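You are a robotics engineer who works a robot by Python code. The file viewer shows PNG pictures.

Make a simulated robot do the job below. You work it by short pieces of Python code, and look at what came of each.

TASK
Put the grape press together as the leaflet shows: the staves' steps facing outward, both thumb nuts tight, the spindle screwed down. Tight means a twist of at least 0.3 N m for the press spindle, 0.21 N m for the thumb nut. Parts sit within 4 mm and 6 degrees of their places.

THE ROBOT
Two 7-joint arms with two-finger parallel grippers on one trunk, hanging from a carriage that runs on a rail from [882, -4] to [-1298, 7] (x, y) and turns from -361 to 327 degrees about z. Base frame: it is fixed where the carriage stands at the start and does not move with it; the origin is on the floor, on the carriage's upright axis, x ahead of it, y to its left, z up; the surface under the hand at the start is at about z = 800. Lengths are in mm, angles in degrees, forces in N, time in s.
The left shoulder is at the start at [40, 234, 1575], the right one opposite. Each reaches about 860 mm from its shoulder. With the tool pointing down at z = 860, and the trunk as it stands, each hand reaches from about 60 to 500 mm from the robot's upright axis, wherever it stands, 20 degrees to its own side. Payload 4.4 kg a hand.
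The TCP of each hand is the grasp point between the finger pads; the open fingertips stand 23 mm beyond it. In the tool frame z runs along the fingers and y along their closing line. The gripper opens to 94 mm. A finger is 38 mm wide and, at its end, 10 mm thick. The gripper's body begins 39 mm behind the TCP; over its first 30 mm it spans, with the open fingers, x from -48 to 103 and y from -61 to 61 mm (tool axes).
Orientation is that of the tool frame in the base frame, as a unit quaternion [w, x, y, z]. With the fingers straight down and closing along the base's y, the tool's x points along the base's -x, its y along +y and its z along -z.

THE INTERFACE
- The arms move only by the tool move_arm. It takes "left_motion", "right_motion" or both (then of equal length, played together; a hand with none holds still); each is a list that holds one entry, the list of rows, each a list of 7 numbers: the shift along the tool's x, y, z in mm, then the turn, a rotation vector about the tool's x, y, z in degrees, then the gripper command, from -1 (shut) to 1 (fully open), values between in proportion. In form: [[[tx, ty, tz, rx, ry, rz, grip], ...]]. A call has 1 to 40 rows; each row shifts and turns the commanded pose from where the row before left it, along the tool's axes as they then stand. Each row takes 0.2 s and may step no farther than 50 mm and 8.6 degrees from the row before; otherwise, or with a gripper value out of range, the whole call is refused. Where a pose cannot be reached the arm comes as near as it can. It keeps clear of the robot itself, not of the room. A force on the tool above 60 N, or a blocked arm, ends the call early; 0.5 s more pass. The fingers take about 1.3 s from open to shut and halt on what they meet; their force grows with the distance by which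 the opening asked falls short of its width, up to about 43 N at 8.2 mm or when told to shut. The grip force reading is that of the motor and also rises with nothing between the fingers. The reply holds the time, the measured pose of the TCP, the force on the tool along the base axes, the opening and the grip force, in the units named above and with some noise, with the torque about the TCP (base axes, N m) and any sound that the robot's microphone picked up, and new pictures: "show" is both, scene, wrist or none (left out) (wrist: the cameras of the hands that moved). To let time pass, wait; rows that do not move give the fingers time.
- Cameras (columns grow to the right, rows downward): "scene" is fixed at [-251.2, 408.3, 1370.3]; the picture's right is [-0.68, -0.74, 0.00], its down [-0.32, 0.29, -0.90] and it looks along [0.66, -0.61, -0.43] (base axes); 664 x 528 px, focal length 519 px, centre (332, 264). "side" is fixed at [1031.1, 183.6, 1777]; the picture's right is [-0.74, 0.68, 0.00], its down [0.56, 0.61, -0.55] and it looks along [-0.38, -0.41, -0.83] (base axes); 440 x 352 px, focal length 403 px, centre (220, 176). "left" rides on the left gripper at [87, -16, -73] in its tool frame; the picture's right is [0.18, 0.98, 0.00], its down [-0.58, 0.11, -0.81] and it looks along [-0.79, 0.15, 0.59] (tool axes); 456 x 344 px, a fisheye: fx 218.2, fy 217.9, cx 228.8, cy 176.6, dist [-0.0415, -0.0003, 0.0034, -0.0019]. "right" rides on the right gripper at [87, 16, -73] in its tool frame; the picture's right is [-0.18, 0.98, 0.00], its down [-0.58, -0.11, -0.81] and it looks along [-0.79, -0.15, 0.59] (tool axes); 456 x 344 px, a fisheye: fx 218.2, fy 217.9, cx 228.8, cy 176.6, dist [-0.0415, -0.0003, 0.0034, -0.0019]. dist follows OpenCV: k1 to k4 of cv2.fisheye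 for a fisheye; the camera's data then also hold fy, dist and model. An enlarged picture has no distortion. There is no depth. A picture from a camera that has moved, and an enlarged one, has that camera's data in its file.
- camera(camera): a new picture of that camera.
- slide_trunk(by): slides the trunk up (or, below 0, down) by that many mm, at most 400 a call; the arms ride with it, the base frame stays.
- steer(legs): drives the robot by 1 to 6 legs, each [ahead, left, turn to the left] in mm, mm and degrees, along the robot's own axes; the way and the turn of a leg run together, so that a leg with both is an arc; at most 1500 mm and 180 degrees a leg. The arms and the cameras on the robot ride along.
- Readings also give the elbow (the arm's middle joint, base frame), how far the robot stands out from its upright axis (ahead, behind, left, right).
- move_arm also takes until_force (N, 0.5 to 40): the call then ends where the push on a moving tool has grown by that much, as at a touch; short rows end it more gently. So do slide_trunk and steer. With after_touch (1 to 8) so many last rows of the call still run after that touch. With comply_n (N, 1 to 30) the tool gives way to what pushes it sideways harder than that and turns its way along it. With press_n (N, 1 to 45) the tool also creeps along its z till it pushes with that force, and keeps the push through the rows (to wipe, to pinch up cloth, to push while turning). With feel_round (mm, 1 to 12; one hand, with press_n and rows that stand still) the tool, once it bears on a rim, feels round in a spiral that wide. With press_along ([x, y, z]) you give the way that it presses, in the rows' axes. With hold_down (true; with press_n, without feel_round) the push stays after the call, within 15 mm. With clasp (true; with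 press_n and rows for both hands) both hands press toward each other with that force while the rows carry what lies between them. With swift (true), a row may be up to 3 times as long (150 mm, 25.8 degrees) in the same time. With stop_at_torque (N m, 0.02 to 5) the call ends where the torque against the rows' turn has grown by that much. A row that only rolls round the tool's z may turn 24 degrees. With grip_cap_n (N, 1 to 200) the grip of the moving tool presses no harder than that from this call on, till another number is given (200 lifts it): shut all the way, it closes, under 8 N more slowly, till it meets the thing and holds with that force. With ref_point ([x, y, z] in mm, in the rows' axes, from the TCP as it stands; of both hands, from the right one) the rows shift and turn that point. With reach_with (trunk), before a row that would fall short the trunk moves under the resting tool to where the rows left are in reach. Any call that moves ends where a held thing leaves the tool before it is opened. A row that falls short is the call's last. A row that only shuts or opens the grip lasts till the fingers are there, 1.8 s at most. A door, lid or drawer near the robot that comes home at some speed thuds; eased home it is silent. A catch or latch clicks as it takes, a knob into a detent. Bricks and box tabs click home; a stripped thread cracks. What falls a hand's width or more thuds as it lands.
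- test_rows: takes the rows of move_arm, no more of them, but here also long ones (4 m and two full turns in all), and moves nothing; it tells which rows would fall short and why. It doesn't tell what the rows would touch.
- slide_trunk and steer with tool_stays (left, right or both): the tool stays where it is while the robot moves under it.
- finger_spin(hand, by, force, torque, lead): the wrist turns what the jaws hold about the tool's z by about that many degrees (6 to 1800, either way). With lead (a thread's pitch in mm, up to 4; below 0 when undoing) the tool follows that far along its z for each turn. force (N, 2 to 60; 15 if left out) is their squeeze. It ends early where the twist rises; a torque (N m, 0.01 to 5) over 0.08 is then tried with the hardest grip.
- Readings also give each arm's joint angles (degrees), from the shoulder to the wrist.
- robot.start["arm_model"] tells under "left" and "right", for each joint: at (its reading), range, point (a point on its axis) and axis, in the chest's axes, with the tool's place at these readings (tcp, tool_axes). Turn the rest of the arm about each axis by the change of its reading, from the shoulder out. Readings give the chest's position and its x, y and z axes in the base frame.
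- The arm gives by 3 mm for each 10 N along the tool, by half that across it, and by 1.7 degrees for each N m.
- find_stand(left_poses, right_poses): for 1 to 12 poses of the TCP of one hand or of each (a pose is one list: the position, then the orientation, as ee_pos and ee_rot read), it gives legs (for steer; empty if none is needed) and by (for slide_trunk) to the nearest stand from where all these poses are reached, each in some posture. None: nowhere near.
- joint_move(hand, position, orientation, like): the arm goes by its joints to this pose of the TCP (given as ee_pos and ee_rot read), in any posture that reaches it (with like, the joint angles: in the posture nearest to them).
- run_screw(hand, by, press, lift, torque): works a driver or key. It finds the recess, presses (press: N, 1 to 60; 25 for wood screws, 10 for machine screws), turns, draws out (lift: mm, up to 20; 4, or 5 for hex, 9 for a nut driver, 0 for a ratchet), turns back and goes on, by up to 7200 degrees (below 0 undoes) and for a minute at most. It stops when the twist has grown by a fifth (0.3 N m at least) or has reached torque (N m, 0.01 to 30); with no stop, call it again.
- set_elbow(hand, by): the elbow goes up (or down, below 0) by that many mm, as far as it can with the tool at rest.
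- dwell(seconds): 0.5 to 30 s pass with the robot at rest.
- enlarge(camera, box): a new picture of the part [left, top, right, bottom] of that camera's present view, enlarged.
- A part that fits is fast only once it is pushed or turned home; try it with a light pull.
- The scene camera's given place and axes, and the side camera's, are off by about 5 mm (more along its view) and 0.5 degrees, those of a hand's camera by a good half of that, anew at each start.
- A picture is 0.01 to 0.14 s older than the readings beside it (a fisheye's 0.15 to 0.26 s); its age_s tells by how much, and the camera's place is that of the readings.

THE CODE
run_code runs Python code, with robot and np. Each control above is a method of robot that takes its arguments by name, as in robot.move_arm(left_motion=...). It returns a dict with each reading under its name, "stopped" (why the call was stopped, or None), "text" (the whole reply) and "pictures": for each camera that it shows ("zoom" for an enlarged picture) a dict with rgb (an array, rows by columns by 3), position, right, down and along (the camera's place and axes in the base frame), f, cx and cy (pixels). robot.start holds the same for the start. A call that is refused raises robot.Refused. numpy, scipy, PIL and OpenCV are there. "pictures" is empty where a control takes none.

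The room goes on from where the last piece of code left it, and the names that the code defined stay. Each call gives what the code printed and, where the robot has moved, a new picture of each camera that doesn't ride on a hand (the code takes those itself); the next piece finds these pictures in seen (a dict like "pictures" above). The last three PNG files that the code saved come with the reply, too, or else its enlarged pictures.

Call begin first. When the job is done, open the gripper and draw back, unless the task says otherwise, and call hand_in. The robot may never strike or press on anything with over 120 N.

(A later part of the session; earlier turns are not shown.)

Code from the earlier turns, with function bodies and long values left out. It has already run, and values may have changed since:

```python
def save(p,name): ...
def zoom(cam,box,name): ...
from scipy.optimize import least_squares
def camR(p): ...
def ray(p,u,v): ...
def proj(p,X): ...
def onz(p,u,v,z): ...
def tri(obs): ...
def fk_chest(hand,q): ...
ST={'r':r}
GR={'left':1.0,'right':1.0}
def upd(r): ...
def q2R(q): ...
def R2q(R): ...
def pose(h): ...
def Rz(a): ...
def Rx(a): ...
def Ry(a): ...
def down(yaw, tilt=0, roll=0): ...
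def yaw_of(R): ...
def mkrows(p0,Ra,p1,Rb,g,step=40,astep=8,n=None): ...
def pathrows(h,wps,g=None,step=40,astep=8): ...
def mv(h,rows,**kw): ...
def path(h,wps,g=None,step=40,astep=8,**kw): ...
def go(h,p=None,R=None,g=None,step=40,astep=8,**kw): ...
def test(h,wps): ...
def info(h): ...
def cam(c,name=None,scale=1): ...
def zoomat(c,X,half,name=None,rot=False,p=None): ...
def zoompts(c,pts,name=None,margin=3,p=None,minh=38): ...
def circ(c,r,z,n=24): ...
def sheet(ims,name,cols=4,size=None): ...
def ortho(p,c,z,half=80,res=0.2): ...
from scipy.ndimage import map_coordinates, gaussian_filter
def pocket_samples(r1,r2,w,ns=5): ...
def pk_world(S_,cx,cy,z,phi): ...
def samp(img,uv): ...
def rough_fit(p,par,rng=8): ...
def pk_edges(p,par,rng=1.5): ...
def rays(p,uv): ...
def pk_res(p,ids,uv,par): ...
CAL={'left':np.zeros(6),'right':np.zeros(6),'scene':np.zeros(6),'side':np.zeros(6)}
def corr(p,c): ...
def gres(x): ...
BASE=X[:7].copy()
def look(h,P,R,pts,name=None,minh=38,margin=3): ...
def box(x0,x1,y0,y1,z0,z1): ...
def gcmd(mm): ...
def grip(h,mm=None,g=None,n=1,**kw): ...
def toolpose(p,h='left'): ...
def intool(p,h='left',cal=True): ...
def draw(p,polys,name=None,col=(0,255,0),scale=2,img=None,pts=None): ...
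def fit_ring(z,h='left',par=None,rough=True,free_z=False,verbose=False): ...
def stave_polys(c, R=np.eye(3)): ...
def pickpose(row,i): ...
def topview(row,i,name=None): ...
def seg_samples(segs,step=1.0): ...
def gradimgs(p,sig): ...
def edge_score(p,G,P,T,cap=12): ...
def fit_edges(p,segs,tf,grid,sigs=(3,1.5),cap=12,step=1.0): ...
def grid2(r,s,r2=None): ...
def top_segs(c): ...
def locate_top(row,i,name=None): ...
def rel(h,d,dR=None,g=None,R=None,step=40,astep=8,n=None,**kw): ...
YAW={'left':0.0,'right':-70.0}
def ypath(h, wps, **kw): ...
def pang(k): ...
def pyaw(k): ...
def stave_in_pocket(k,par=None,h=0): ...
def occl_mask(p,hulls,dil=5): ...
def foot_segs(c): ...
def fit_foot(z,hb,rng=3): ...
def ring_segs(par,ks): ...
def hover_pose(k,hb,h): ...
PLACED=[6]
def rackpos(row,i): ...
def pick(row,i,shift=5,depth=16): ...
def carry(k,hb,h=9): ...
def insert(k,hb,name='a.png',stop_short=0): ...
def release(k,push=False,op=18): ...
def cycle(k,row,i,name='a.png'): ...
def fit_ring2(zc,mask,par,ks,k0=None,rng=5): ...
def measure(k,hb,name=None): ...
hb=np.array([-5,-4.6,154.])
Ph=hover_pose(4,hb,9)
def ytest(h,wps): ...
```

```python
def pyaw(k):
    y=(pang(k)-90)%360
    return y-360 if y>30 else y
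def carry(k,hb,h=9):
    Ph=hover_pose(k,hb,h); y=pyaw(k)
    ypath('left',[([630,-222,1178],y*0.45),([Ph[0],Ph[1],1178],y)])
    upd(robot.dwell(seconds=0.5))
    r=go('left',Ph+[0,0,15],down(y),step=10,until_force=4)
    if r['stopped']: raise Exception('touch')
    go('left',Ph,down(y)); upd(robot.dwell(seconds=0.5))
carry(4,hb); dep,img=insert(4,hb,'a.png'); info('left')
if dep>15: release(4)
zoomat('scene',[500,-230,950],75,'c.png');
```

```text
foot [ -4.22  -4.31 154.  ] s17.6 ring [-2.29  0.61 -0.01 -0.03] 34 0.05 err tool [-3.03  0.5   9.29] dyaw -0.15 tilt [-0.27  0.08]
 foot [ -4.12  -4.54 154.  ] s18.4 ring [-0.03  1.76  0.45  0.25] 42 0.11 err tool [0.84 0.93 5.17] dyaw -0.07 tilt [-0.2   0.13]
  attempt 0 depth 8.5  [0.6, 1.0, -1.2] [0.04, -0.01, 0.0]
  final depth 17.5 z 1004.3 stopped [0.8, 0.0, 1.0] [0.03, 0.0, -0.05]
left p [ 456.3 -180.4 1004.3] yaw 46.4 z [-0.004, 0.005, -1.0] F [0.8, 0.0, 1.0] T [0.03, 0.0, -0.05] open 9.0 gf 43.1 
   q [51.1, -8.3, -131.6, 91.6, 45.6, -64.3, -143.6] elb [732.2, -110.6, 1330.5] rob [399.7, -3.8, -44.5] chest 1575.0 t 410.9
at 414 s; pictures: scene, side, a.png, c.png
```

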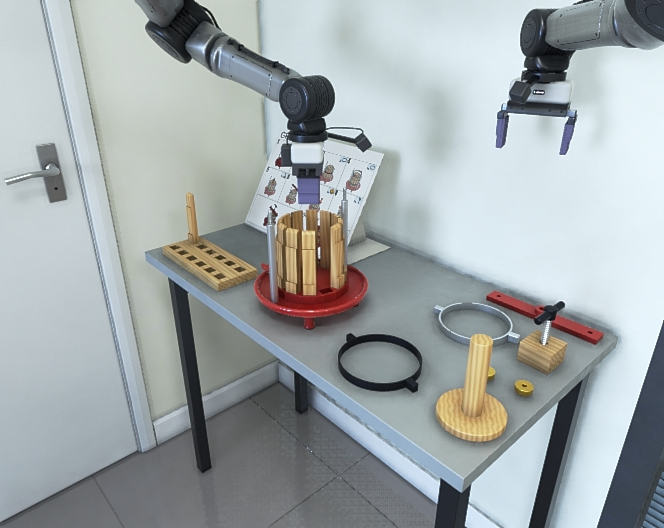

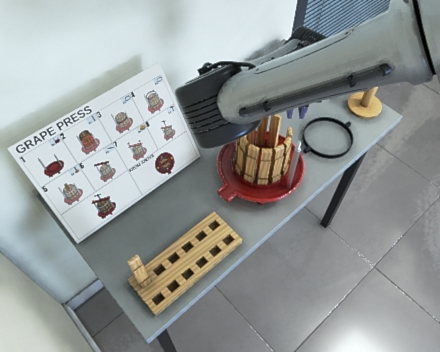

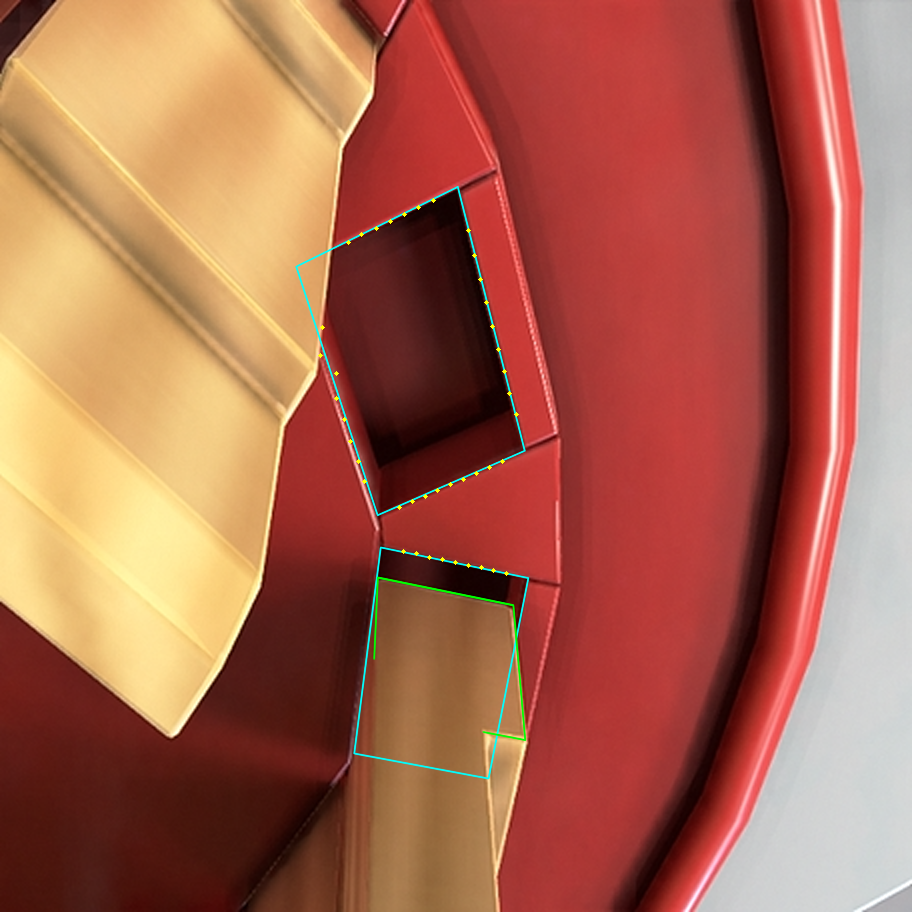

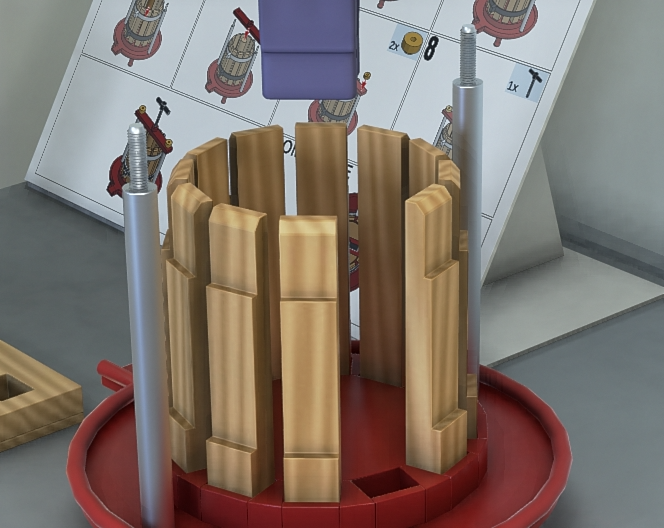

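```python
hb,img=pick(1,5,shift=0,depth=12)
k=5; Ph=hover_pose(k,hb,9); y=pyaw(k); print(Ph,y)
ypath('left',[([630,-222,1182],y*0.45),([Ph[0],Ph[1],1182],y)]); upd(robot.dwell(seconds=0.5))
go('left',[Ph[0],Ph[1],1166],down(y)); upd(robot.dwell(seconds=0.5)); info('left')
P,R=pose('left')
z=zoompts('left',np.array(foot_segs(hb)).reshape(-1,3)@R.T+P,margin=4); hb,s=fit_foot(z,hb); print(hb,s)
Pc,Rc=toolpose(z); zc=corr(z,CAL['left'])
img=draw(zc,[pl for j in (4,6) for pl in stave_polys(*stave_in_pocket(j,h=-18))],col=(0,255,255))
draw(intool(z),[np.array(s_) for s_ in foot_segs(hb)],'a.png',img=img)
print(Rc.T@(stave_in_pocket(5)[0]-(Pc+Rc@hb)))
zoomat('scene',[450,-205,990],45,'c.png');
```

```text
top offset [ 0.53 -0.27] score 9.6
 grip 8.6 43.4 [0.23, -0.07, 0.02]
[ 444.39 -206.14 1035.27] -283.7
left p [ 445.  -205.7 1166. ] yaw 76.2 z [-0.002, 0.003, -1.0] F [-0.6, -0.1, -0.1] T [0.0, 0.01, 0.01] open 8.6 gf 43.3 
   q [58.1, -6.8, -113.5, 111.4, 53.8, -86.0, -113.1] elb [759.9, -127.8, 1370.3] rob [399.7, -3.8, -44.5] chest 1574.6 t 439.3
[  1.65  -4.53 158.  ] 16.76641719560071
[ -1.13  -1.21 140.41]
at 439 s; pictures: scene, side, a.png, c.png
```

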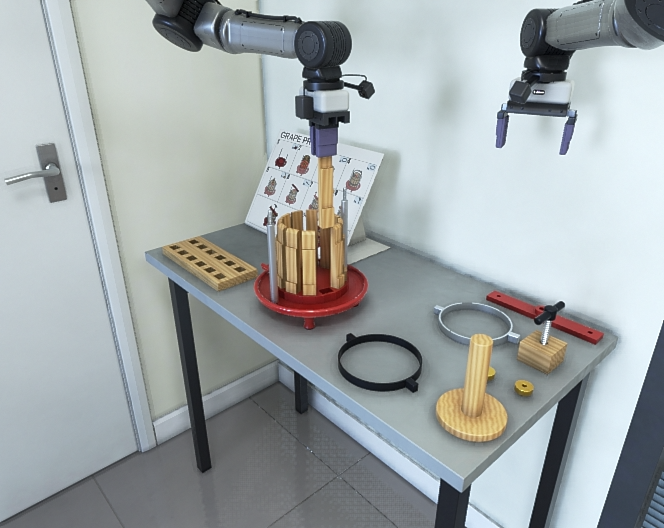

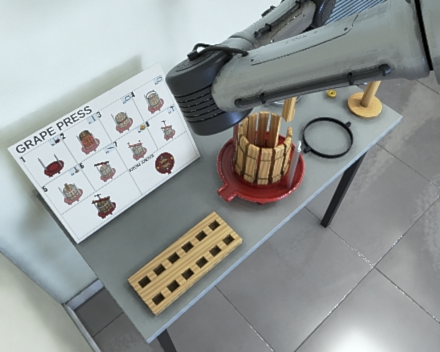

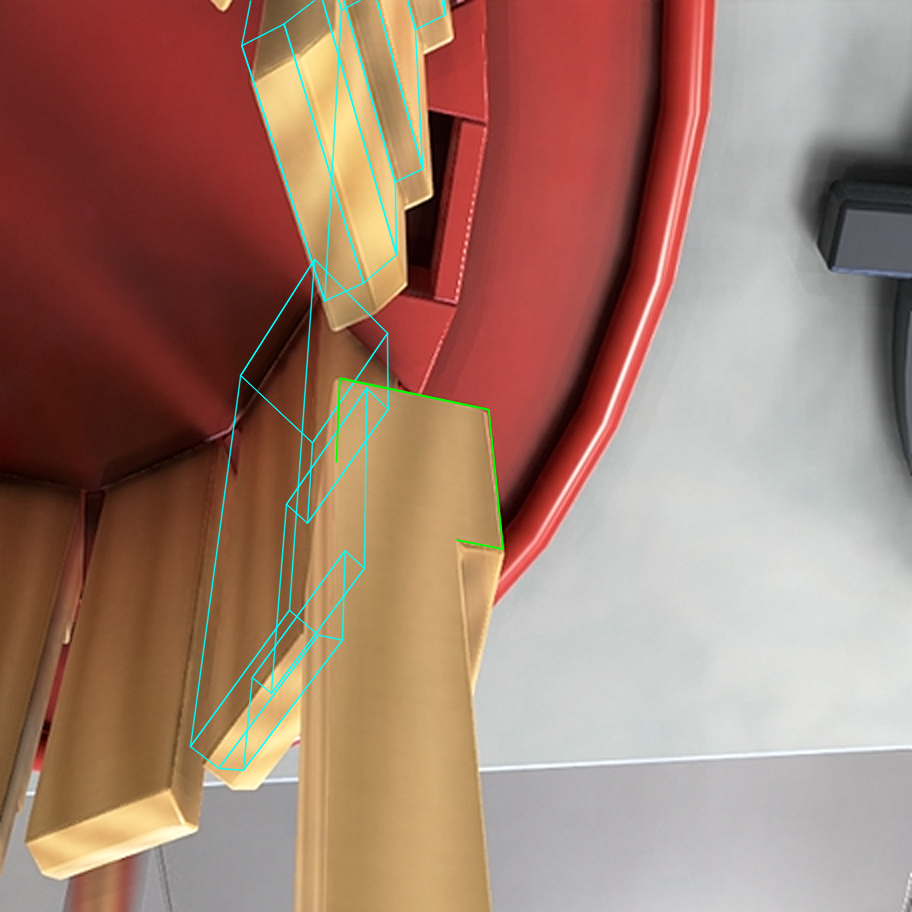

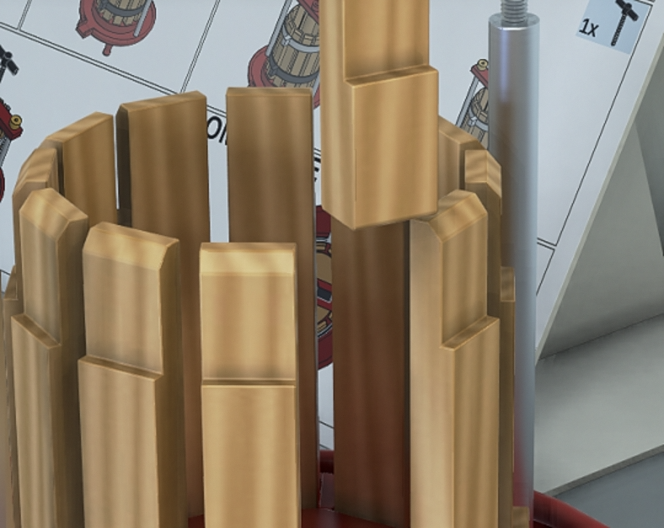

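```python
mv('left',[[-3.8,0,0,0,0,0,-1]])
dz=pose('left')[0][2]-(868.3+158+6)
r=rel('left',[0,0,-dz],step=10,until_force=3); upd(robot.dwell(seconds=0.5)); info('left')
P,R=pose('left')
z=zoompts('left',np.array(foot_segs(hb)).reshape(-1,3)@R.T+P,margin=4); Pc,Rc=toolpose(z); zc=corr(z,CAL['left'])
img=draw(zc,[np.array(s_) for s_ in ring_segs(BASE,[5])],col=(0,255,255))
draw(intool(z),[np.array(s_) for s_ in foot_segs(hb)],'a.png',img=img); print(Pc)
zoomat('scene',stave_in_pocket(5)[0],30,'c.png');
```

```text
left p [ 447.  -201.7 1030.5] yaw 76.2 z [-0.002, 0.003, -1.0] F [0.2, -0.2, 0.1] T [-0.02, 0.02, 0.01] open 8.6 gf 42.8 
   q [47.8, -6.8, -122.7, 92.0, 44.7, -71.9, -120.2] elb [730.2, -95.3, 1315.6] rob [399.7, -3.8, -44.5] chest 1574.3 t 446.0
[ 444.42 -204.51 1029.79]
at 446 s; pictures: scene, side, a.png, c.png
```

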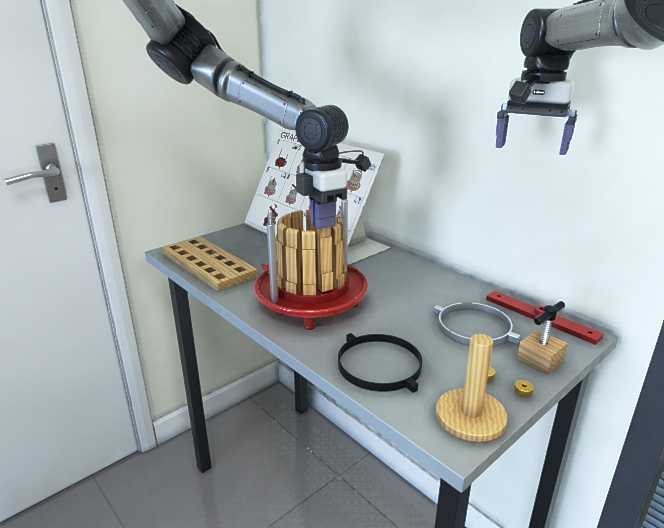

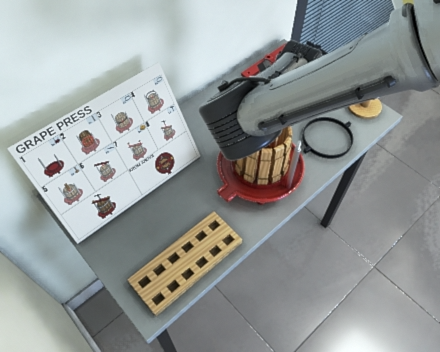

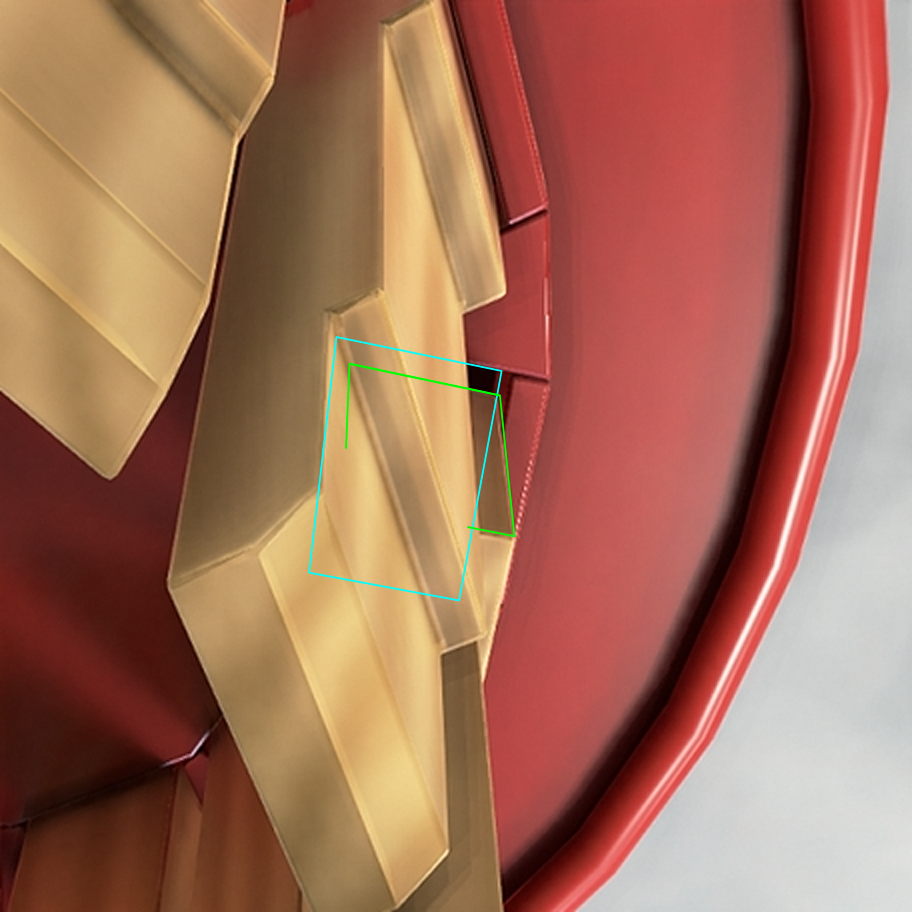

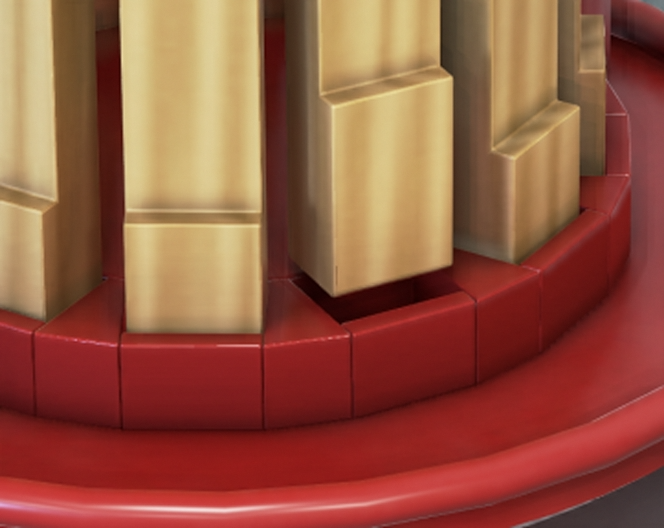

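```python
foot=Pc+Rc@hb
for gap in (4,5,6):
    cn=onz(zc,511/2,373/2,foot[2]-gap); 
    tgt=cn+Rc@np.array([-BASE[6],-(9.91+9),0]); print(gap,Rc.T@(tgt-foot))
cn=onz(zc,511/2,373/2,foot[2]-5); et=Rc.T@(cn+Rc@np.array([-BASE[6],-(9.91+9),0])-foot)
z0=pose('left')[0][2]
r=mv('left',[[et[0],et[1],2,0,0,0,-1]]+[[0,0,2,0,0,0,-1]]*4,until_force=4); info('left'); print(z0-pose('left')[0][2])
zoomat('scene',stave_in_pocket(5)[0],30,'a.png'); zoomat('scene',[450,-205,1000],35,'c.png');
```

```text
4 [0.39 0.32 3.96]
5 [0.1  0.43 4.97]
6 [-0.2   0.54  5.97]
STOPPED: stopped in row 4 (left hand): the force on the tool changed by as much as was asked; the commanded pose now lies on the row's line, as far along as the tool got
left p [ 443.7 -201.1 1025.7] yaw 76.2 z [-0.002, 0.003, -1.0] F [0.6, 0.3, 0.5] T [-0.02, -0.01, 0.01] open 8.6 gf 42.9 
   q [47.4, -7.0, -123.0, 91.4, 44.4, -71.6, -120.2] elb [728.9, -93.9, 1313.0] rob [399.7, -3.8, -44.5] chest 1574.3 t 447.4
4.7999999999999545
at 447 s; pictures: scene, side, a.png, c.png
```

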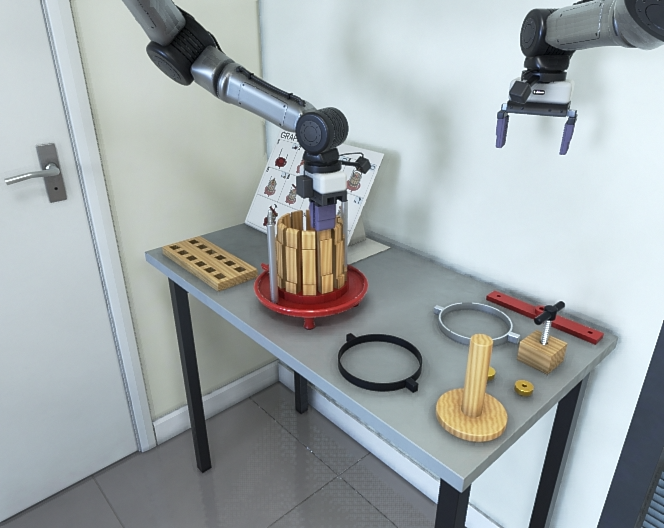

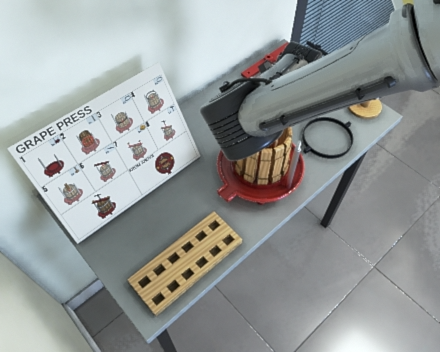

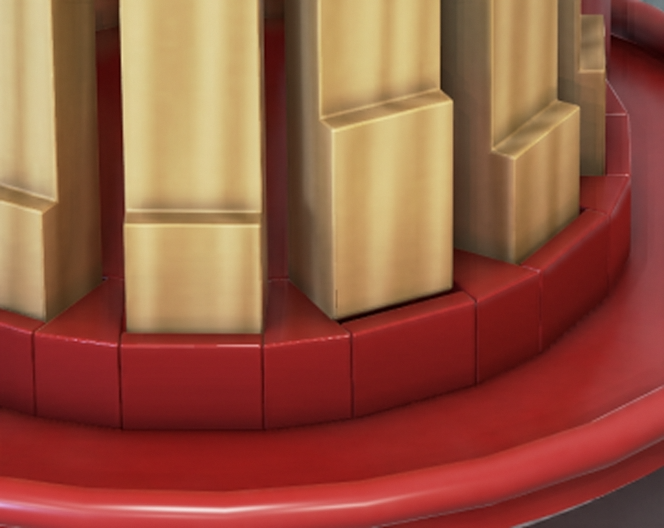

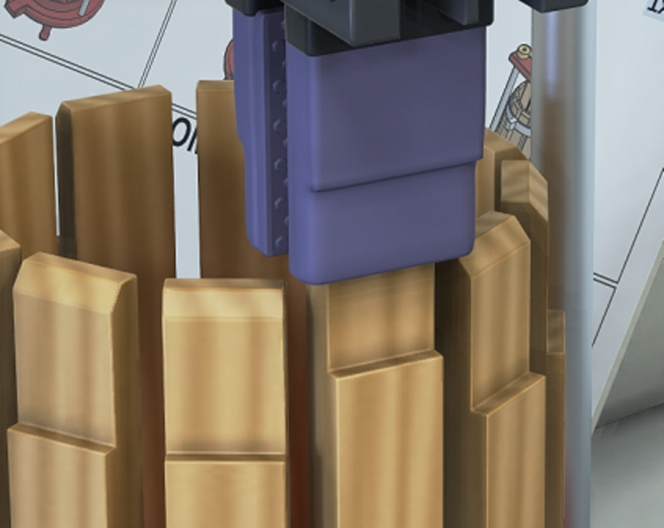

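```python
r=mv('left',[[1.4,0.3,-1.5,0,0,0,-1]]); upd(robot.dwell(seconds=0.5)); zoomat('scene',stave_in_pocket(5)[0],30,'b.png')
r=mv('left',[[0,0,1.7,0,0,0,-1]]*4,until_force=4); info('left')
zoomat('scene',stave_in_pocket(5)[0],30,'a.png'); zoomat('scene',[450,-205,1000],35,'c.png');
```

```text
left p [ 444.  -202.7 1020.1] yaw 76.2 z [0.0, 0.003, -1.0] F [0.7, 0.5, -0.6] T [-0.02, -0.03, 0.05] open 8.6 gf 43.3 
   q [46.9, -7.3, -123.3, 89.9, 44.3, -70.9, -120.8] elb [724.3, -94.1, 1309.9] rob [399.7, -3.8, -44.5] chest 1574.3 t 449.6
at 450 s; pictures: scene, side, b.png, a.png, c.png
```

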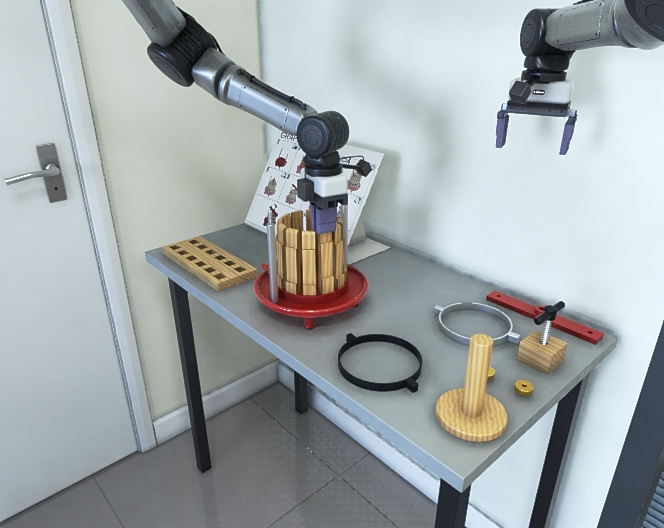

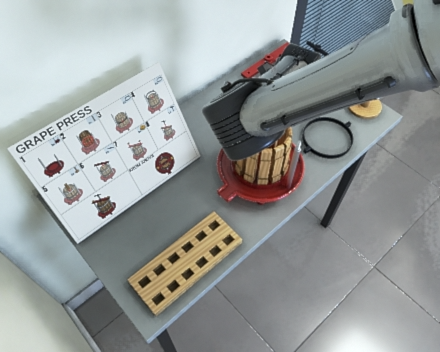

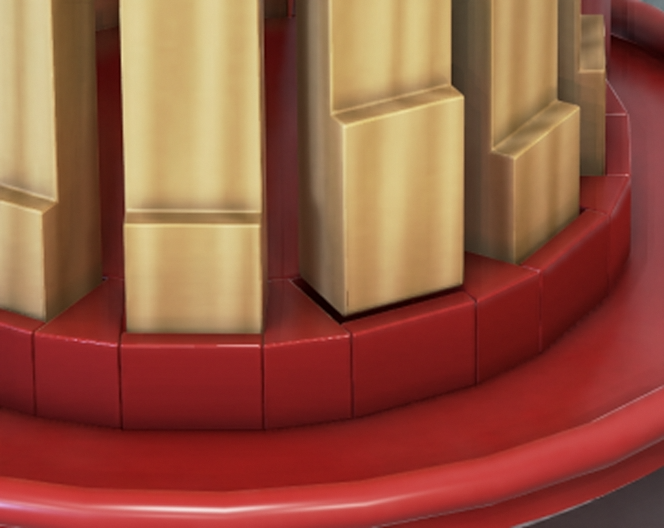

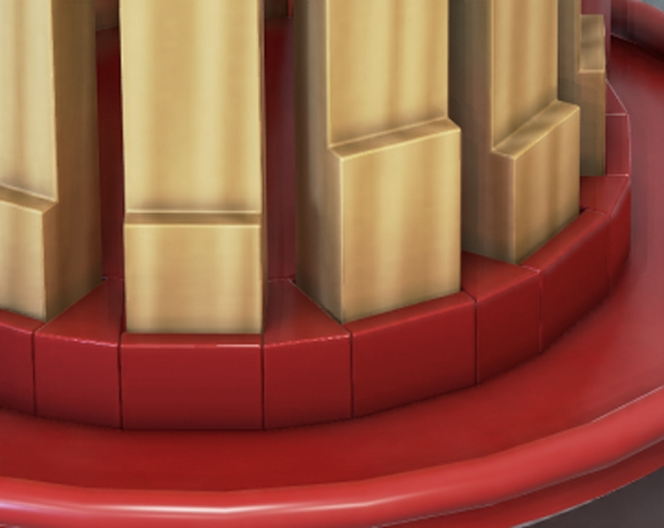

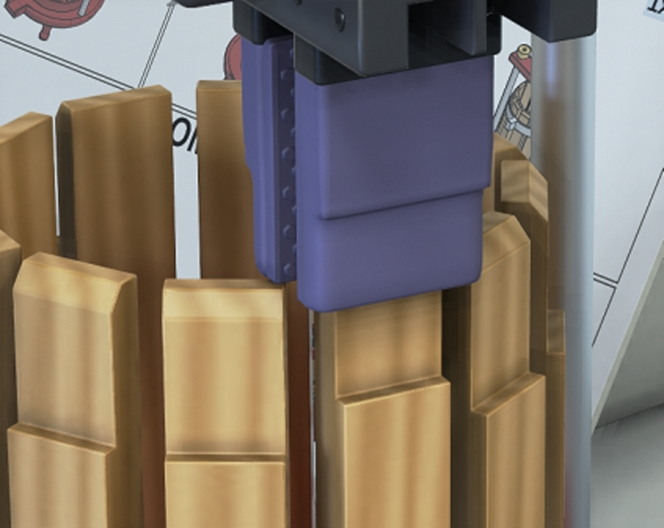

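```python
grip('left',13); r=upd(robot.dwell(seconds=1)); print(r['text'][-200:])
zoomat('scene',[470,-205,930],60,'a.png')
rel('left',[0,0,14],step=10); grip('left',g=gcmd(3))
r=robot.move_arm(left_motion=[[[0,0,2,0,0,0,GR['left']]]*10],until_force=6); upd(r); print('  push z',pose('left')[0][2],bool(r['stopped']))
rel('left',[0,0,70],step=25); PLACED.append(5)
zoomat('scene',[500,-230,950],75,'c.png');
```

```text
0]
robot x, y, heading: [399.7, -3.8, -44.5]
stands out: [380.0, 235.0, 298.0, 580.0]
chest position: [400.3, -1.5, 1574.3]
chest axes: [[0.7117, -0.7025, 0.0], [0.7025, 0.7117, 0.0], [0.0, 0.0, 1.0]]
  push z 1020.9 True
at 456 s; pictures: scene, side, a.png, c.png
```

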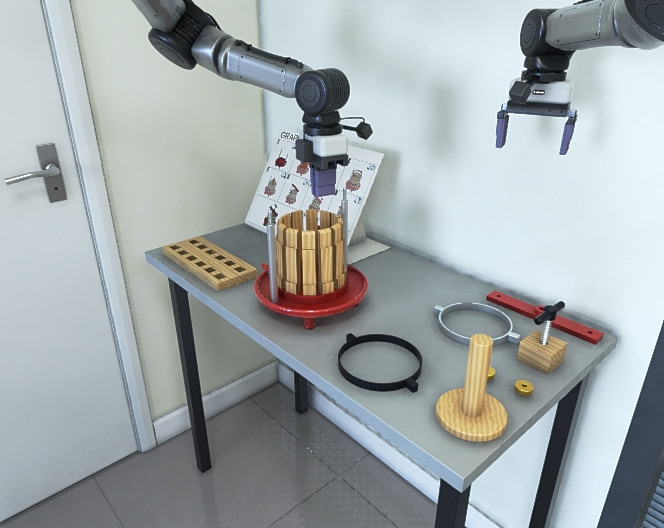

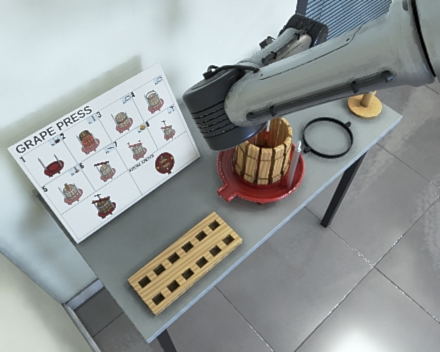

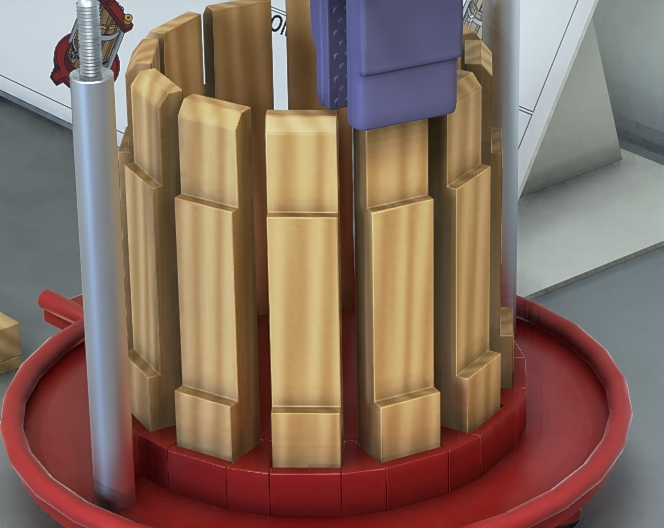

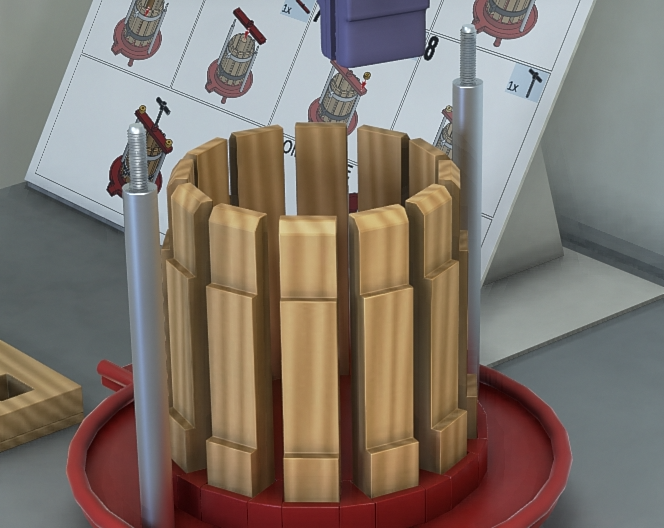

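```python
GR['left']=gcmd(40)
ypath('left',[([480,-200,1130],-200),([500,-200,1150],-90),([480,-200,1150],-10)]); info('left')
def drive_x(x):
    rx,ry,h=ST['r']['robot x, y, heading']; d=np.array([x-rx,-0.005*(x-rx)*0]); a=np.radians(h)
    r=upd(robot.steer(legs=[[float(d[0]*np.cos(a)+d[1]*np.sin(a)),float(-d[0]*np.sin(a)+d[1]*np.cos(a)),0]])); print('drive',r['stopped'],r['robot x, y, heading']); return r
drive_x(290); info('left')
go('left',[300,-180,1150],down(-10))
r=upd(robot.slide_trunk(by=-80)); print(r['stopped']); info('left'); info('right')
HC=np.array([258,-173.])
VH=[]
z=look('left',[215,-165,1040],down(-7),circ(HC,95,812),'a.png'); VH.append(z); YAW['left']=-7; info('left')
```

```text
left p [ 478.3 -199.2 1148.9] yaw -10.0 z [-0.006, 0.001, -1.0] F [0.4, -0.5, -0.1] T [-0.03, 0.01, -0.02] open 40.2 gf 0.2 
   q [-9.5, -8.4, -55.1, 112.6, -13.4, -113.4, 83.8] elb [506.8, 110.0, 1208.5] rob [399.7, -3.8, -44.5] chest 1574.1 t 463.9
drive None [290.8, -3.9, -44.7]
left p [ 371.9 -200.2 1149.1] yaw -10.3 z [-0.004, 0.0, -1.0] F [-0.4, 0.0, 0.0] T [-0.03, 0.0, 0.02] open 40.2 gf 0.0 
   q [-9.3, -8.3, -55.1, 112.6, -13.4, -113.4, 83.6] elb [398.5, 110.9, 1207.2] rob [290.8, -3.9, -44.7] chest 1574.3 t 465.4
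None
left p [ 296.5 -180.7 1069.2] yaw -10.0 z [0.002, -0.0, -1.0] F [0.2, -0.4, 0.5] T [0.01, -0.02, 0.01] open 40.2 gf 0.1 
   q [-11.3, -8.7, -66.5, 110.2, -15.1, -112.9, 94.8] elb [383.5, 117.7, 1130.5] rob [290.4, -1.7, -44.4] chest 1493.3 t 467.7
right p [  68.3 -451.  1103.6] yaw -70.0 z [0.003, 0.0, -1.0] F [0.5, -0.3, 0.1] T [0.01, -0.01, -0.01] open 93.9 gf 0.1 
   q [-56.3, 43.3, 31.6, 130.4, 50.1, -82.7, 34.3] elb [-176.7, -245.4, 1326.4] rob [290.4, -1.7, -44.4] chest 1493.3 t 467.7
left p [ 213.5 -166.1 1039.4] yaw -6.9 z [-0.002, 0.0, -1.0] F [-0.6, -0.4, 1.0] T [-0.05, -0.03, 0.0] open 40.2 gf 0.1 
   q [-3.8, -9.0, -83.5, 99.8, -4.9, -108.2, 119.9] elb [409.3, 88.1, 1126.2] rob [290.5, -1.7, -44.4] chest 1493.6 t 469.9
at 470 s; pictures: scene, side, a.png
```

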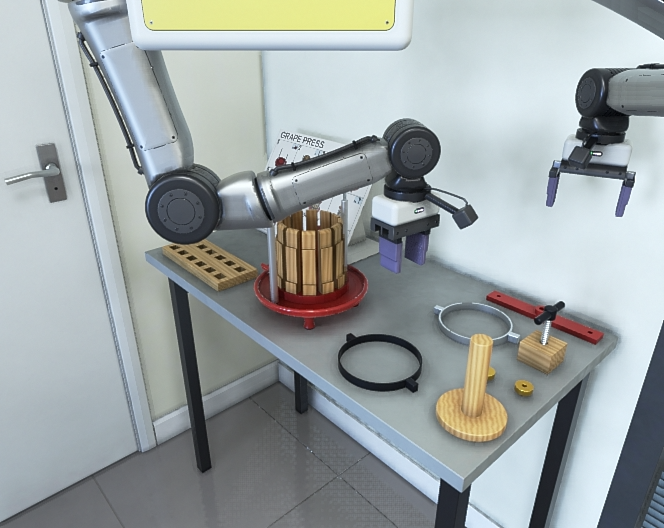

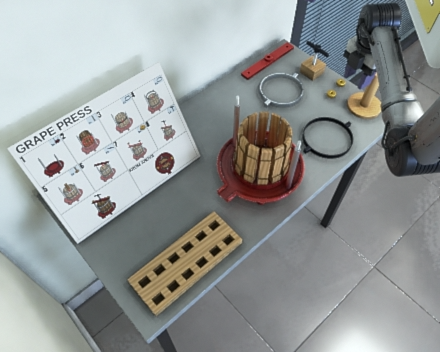

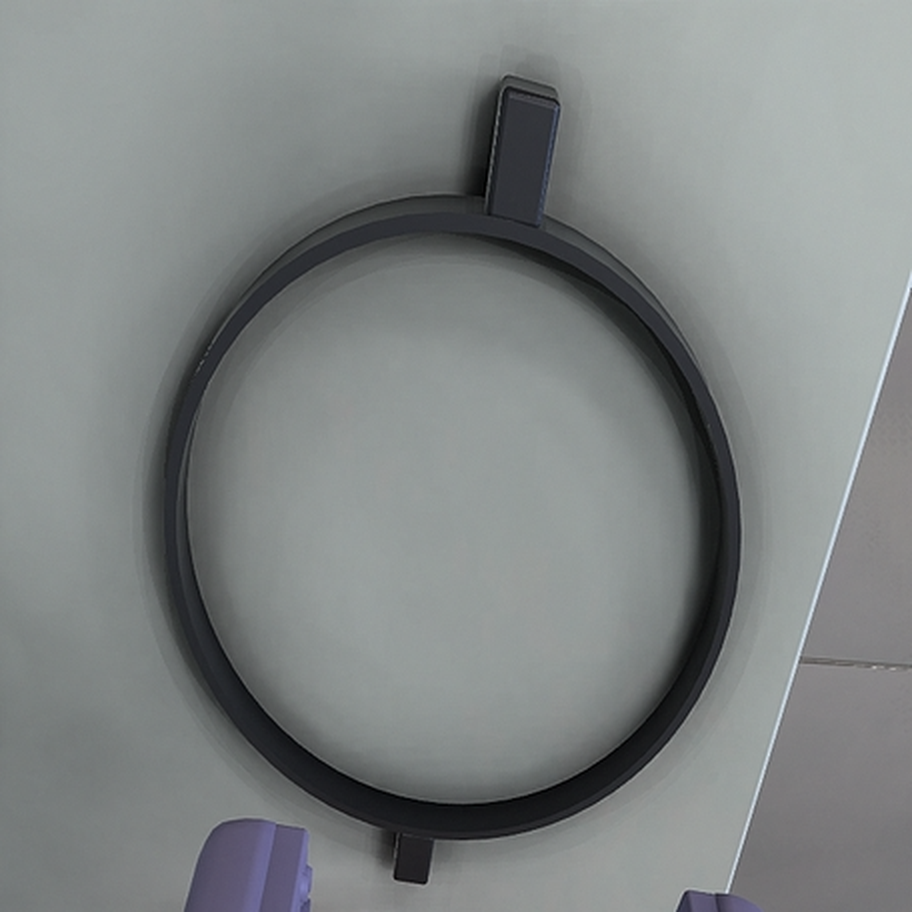

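```python
z=look('left',[255,-90,1020],down(-90),circ(HC,95,812),'b.png'); VH.append(z); YAW['left']=-90; info('left')
sheet([ortho(corr(v,CAL['left']),HC,818,105,0.25) for v in VH],'a.png',2)
zoomat('scene',[258,-173,812],55,'c.png');
```

```text
left p [ 254.5  -90.1 1019.5] yaw -90.2 z [-0.001, -0.004, -1.0] F [1.5, 0.8, -0.3] T [-0.02, -0.02, 0.03] open 40.2 gf 0.0 
   q [17.5, 1.9, -106.5, 111.3, 16.6, -103.6, 65.7] elb [547.1, 51.4, 1133.5] rob [290.5, -1.7, -44.4] chest 1493.5 t 472.9
at 473 s; pictures: scene, side, b.png, a.png, c.png
```

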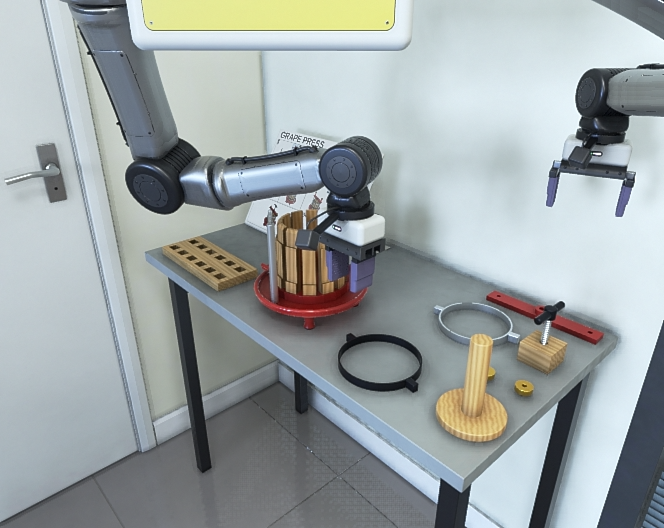

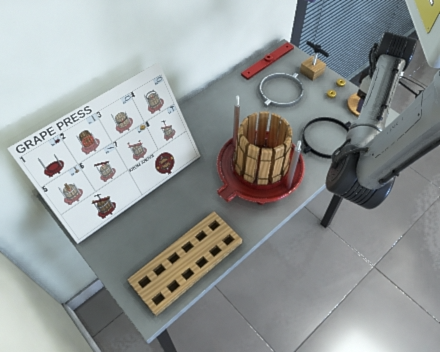

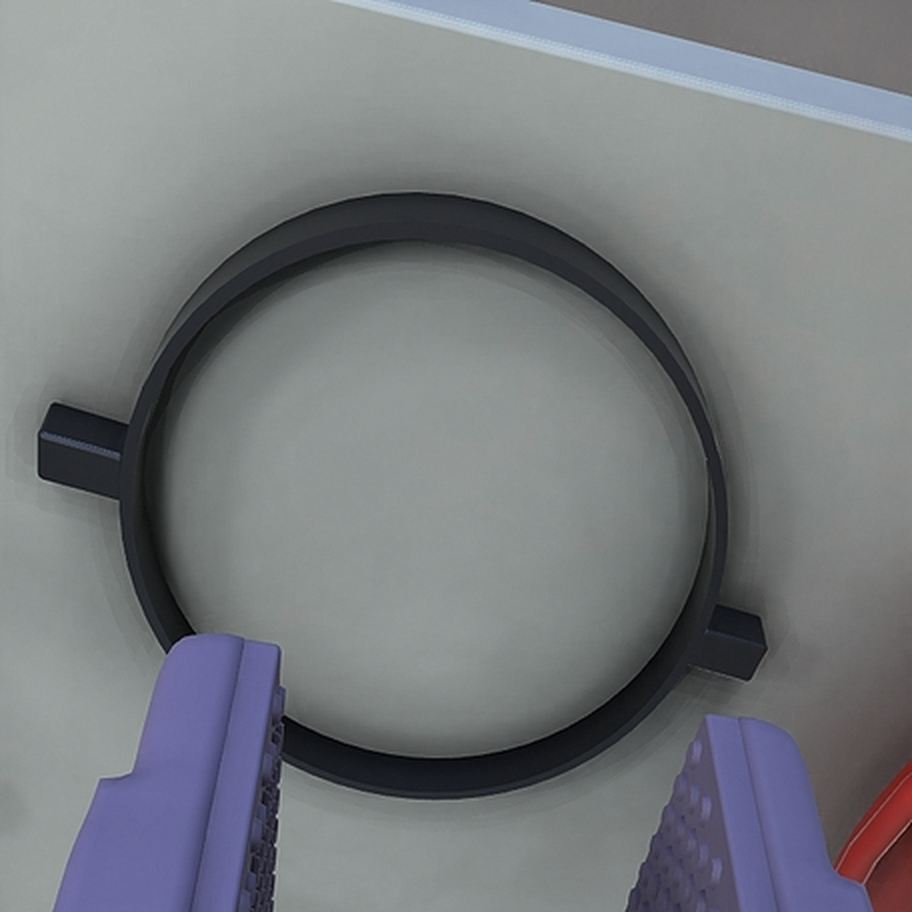

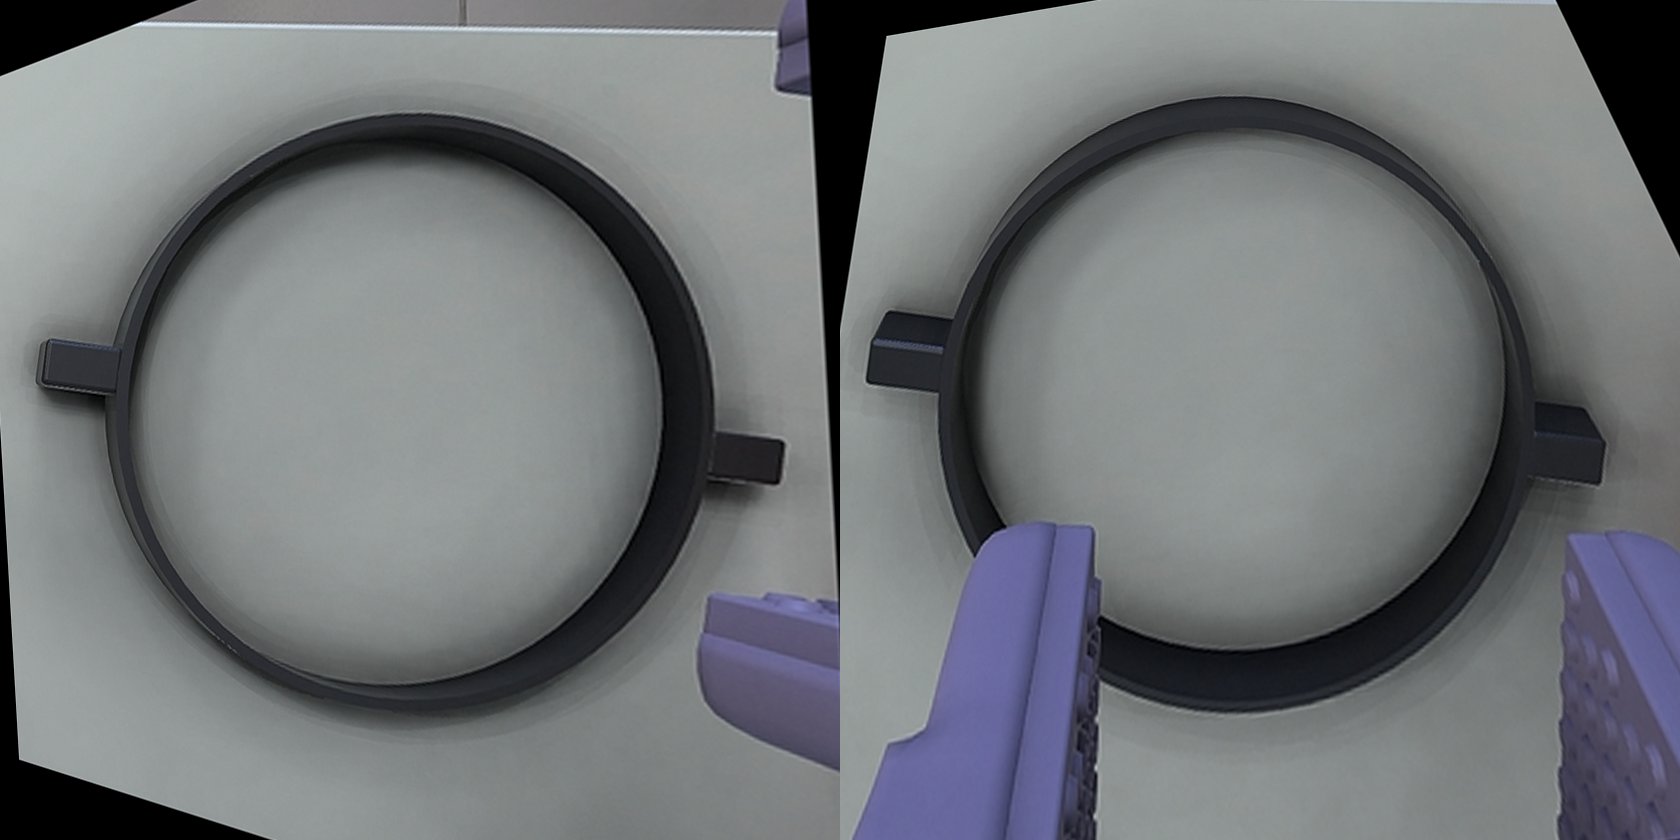

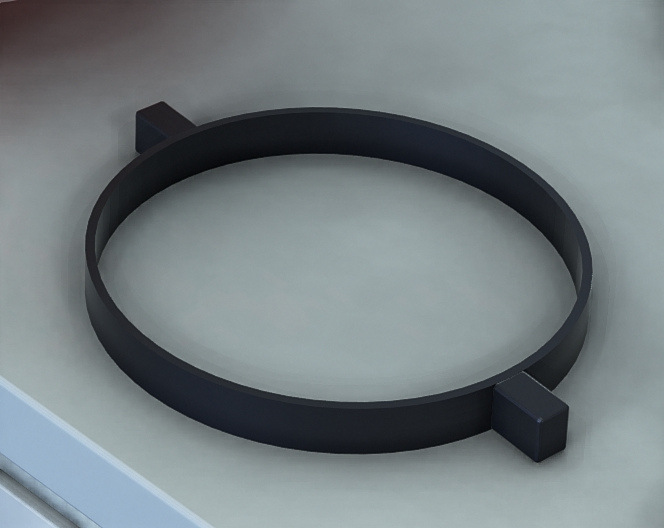

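```python
def hoop_polys(c,ri,ro,h,ang,L=18,w=6):
    R=Rz(ang); out=[circ([0,0],r_,z,60) for r_ in(ri,ro) for z in(0,h)]
    for s in(1,-1):
        for z in(0,h): out.append(np.array([[s*ro,-w,z],[s*(ro+L),-w,z],[s*(ro+L),w,z],[s*ro,w,z]]))
    return [np.array(c)+o@R.T for o in out]
def sil_pts(pc,c,thr=85):
    g=gaussian_filter(pc['rgb'].astype(float)[...,1],0.6); out=[]
    for a in np.arange(0,360,4):
        if min(abs((a+7+90)%180-90),99)<14: continue
        rr=np.arange(45,95,0.1); P=np.stack([c[0]+rr*np.cos(np.radians(a)),c[1]+rr*np.sin(np.radians(a)),np.full(len(rr),812.)],1); uv=proj(pc,P); v=samp(g,uv); b=samp(pc['rgb'].astype(float)[...,2],uv)
        if np.isnan(v).any() or (b-v).max()>25: continue
        d=np.gradient(v); i0=d.argmin(); i1=d.argmax()
        out.append((uv[i0],0)); out.append((uv[i1],1))
    return out
SP=[sil_pts(corr(v,CAL['left']),[256,-171]) for v in VH]
def hres(x):
    res=[]
    for j,(v,sp_) in enumerate(zip(VH,SP)):
        pc=corr(v,CAL['left']); uv=np.array([s[0] for s in sp_]); kind=np.array([s[1] for s in sp_]); o,d=rays(pc,uv); c=x[:2]+(x[6:8] if j else -x[6:8])
        rs=[np.linalg.norm((o+d*((z-o[2])/d[:,2:3]))[:,:2]-c,axis=1) for z in(x[2],x[3])]
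        res.append(np.where(kind==0,np.maximum(*rs)-x[4],np.minimum(*rs)-x[5]))
    return np.concatenate(res+[x[6:8]*0.5])
f=least_squares(hres,[256,-171,802,818,71.7,74.7,0,0],loss='cauchy',f_scale=0.3); print(f.x,np.median(abs(f.fun)))
hx=f.x
sheet([draw(corr(v,CAL['left']),hoop_polys([*(hx[:2]+(hx[6:8] if j else -hx[6:8])),hx[2]],hx[4],hx[5],hx[3]-hx[2],-7.6)) for j,v in enumerate(VH)],'a.png',2)
```

```text
[ 255.58 -172.8   797.44  813.45   72.9    75.92   -3.28   -1.64] 0.11936545884154981
at 473 s; pictures: a.png
```

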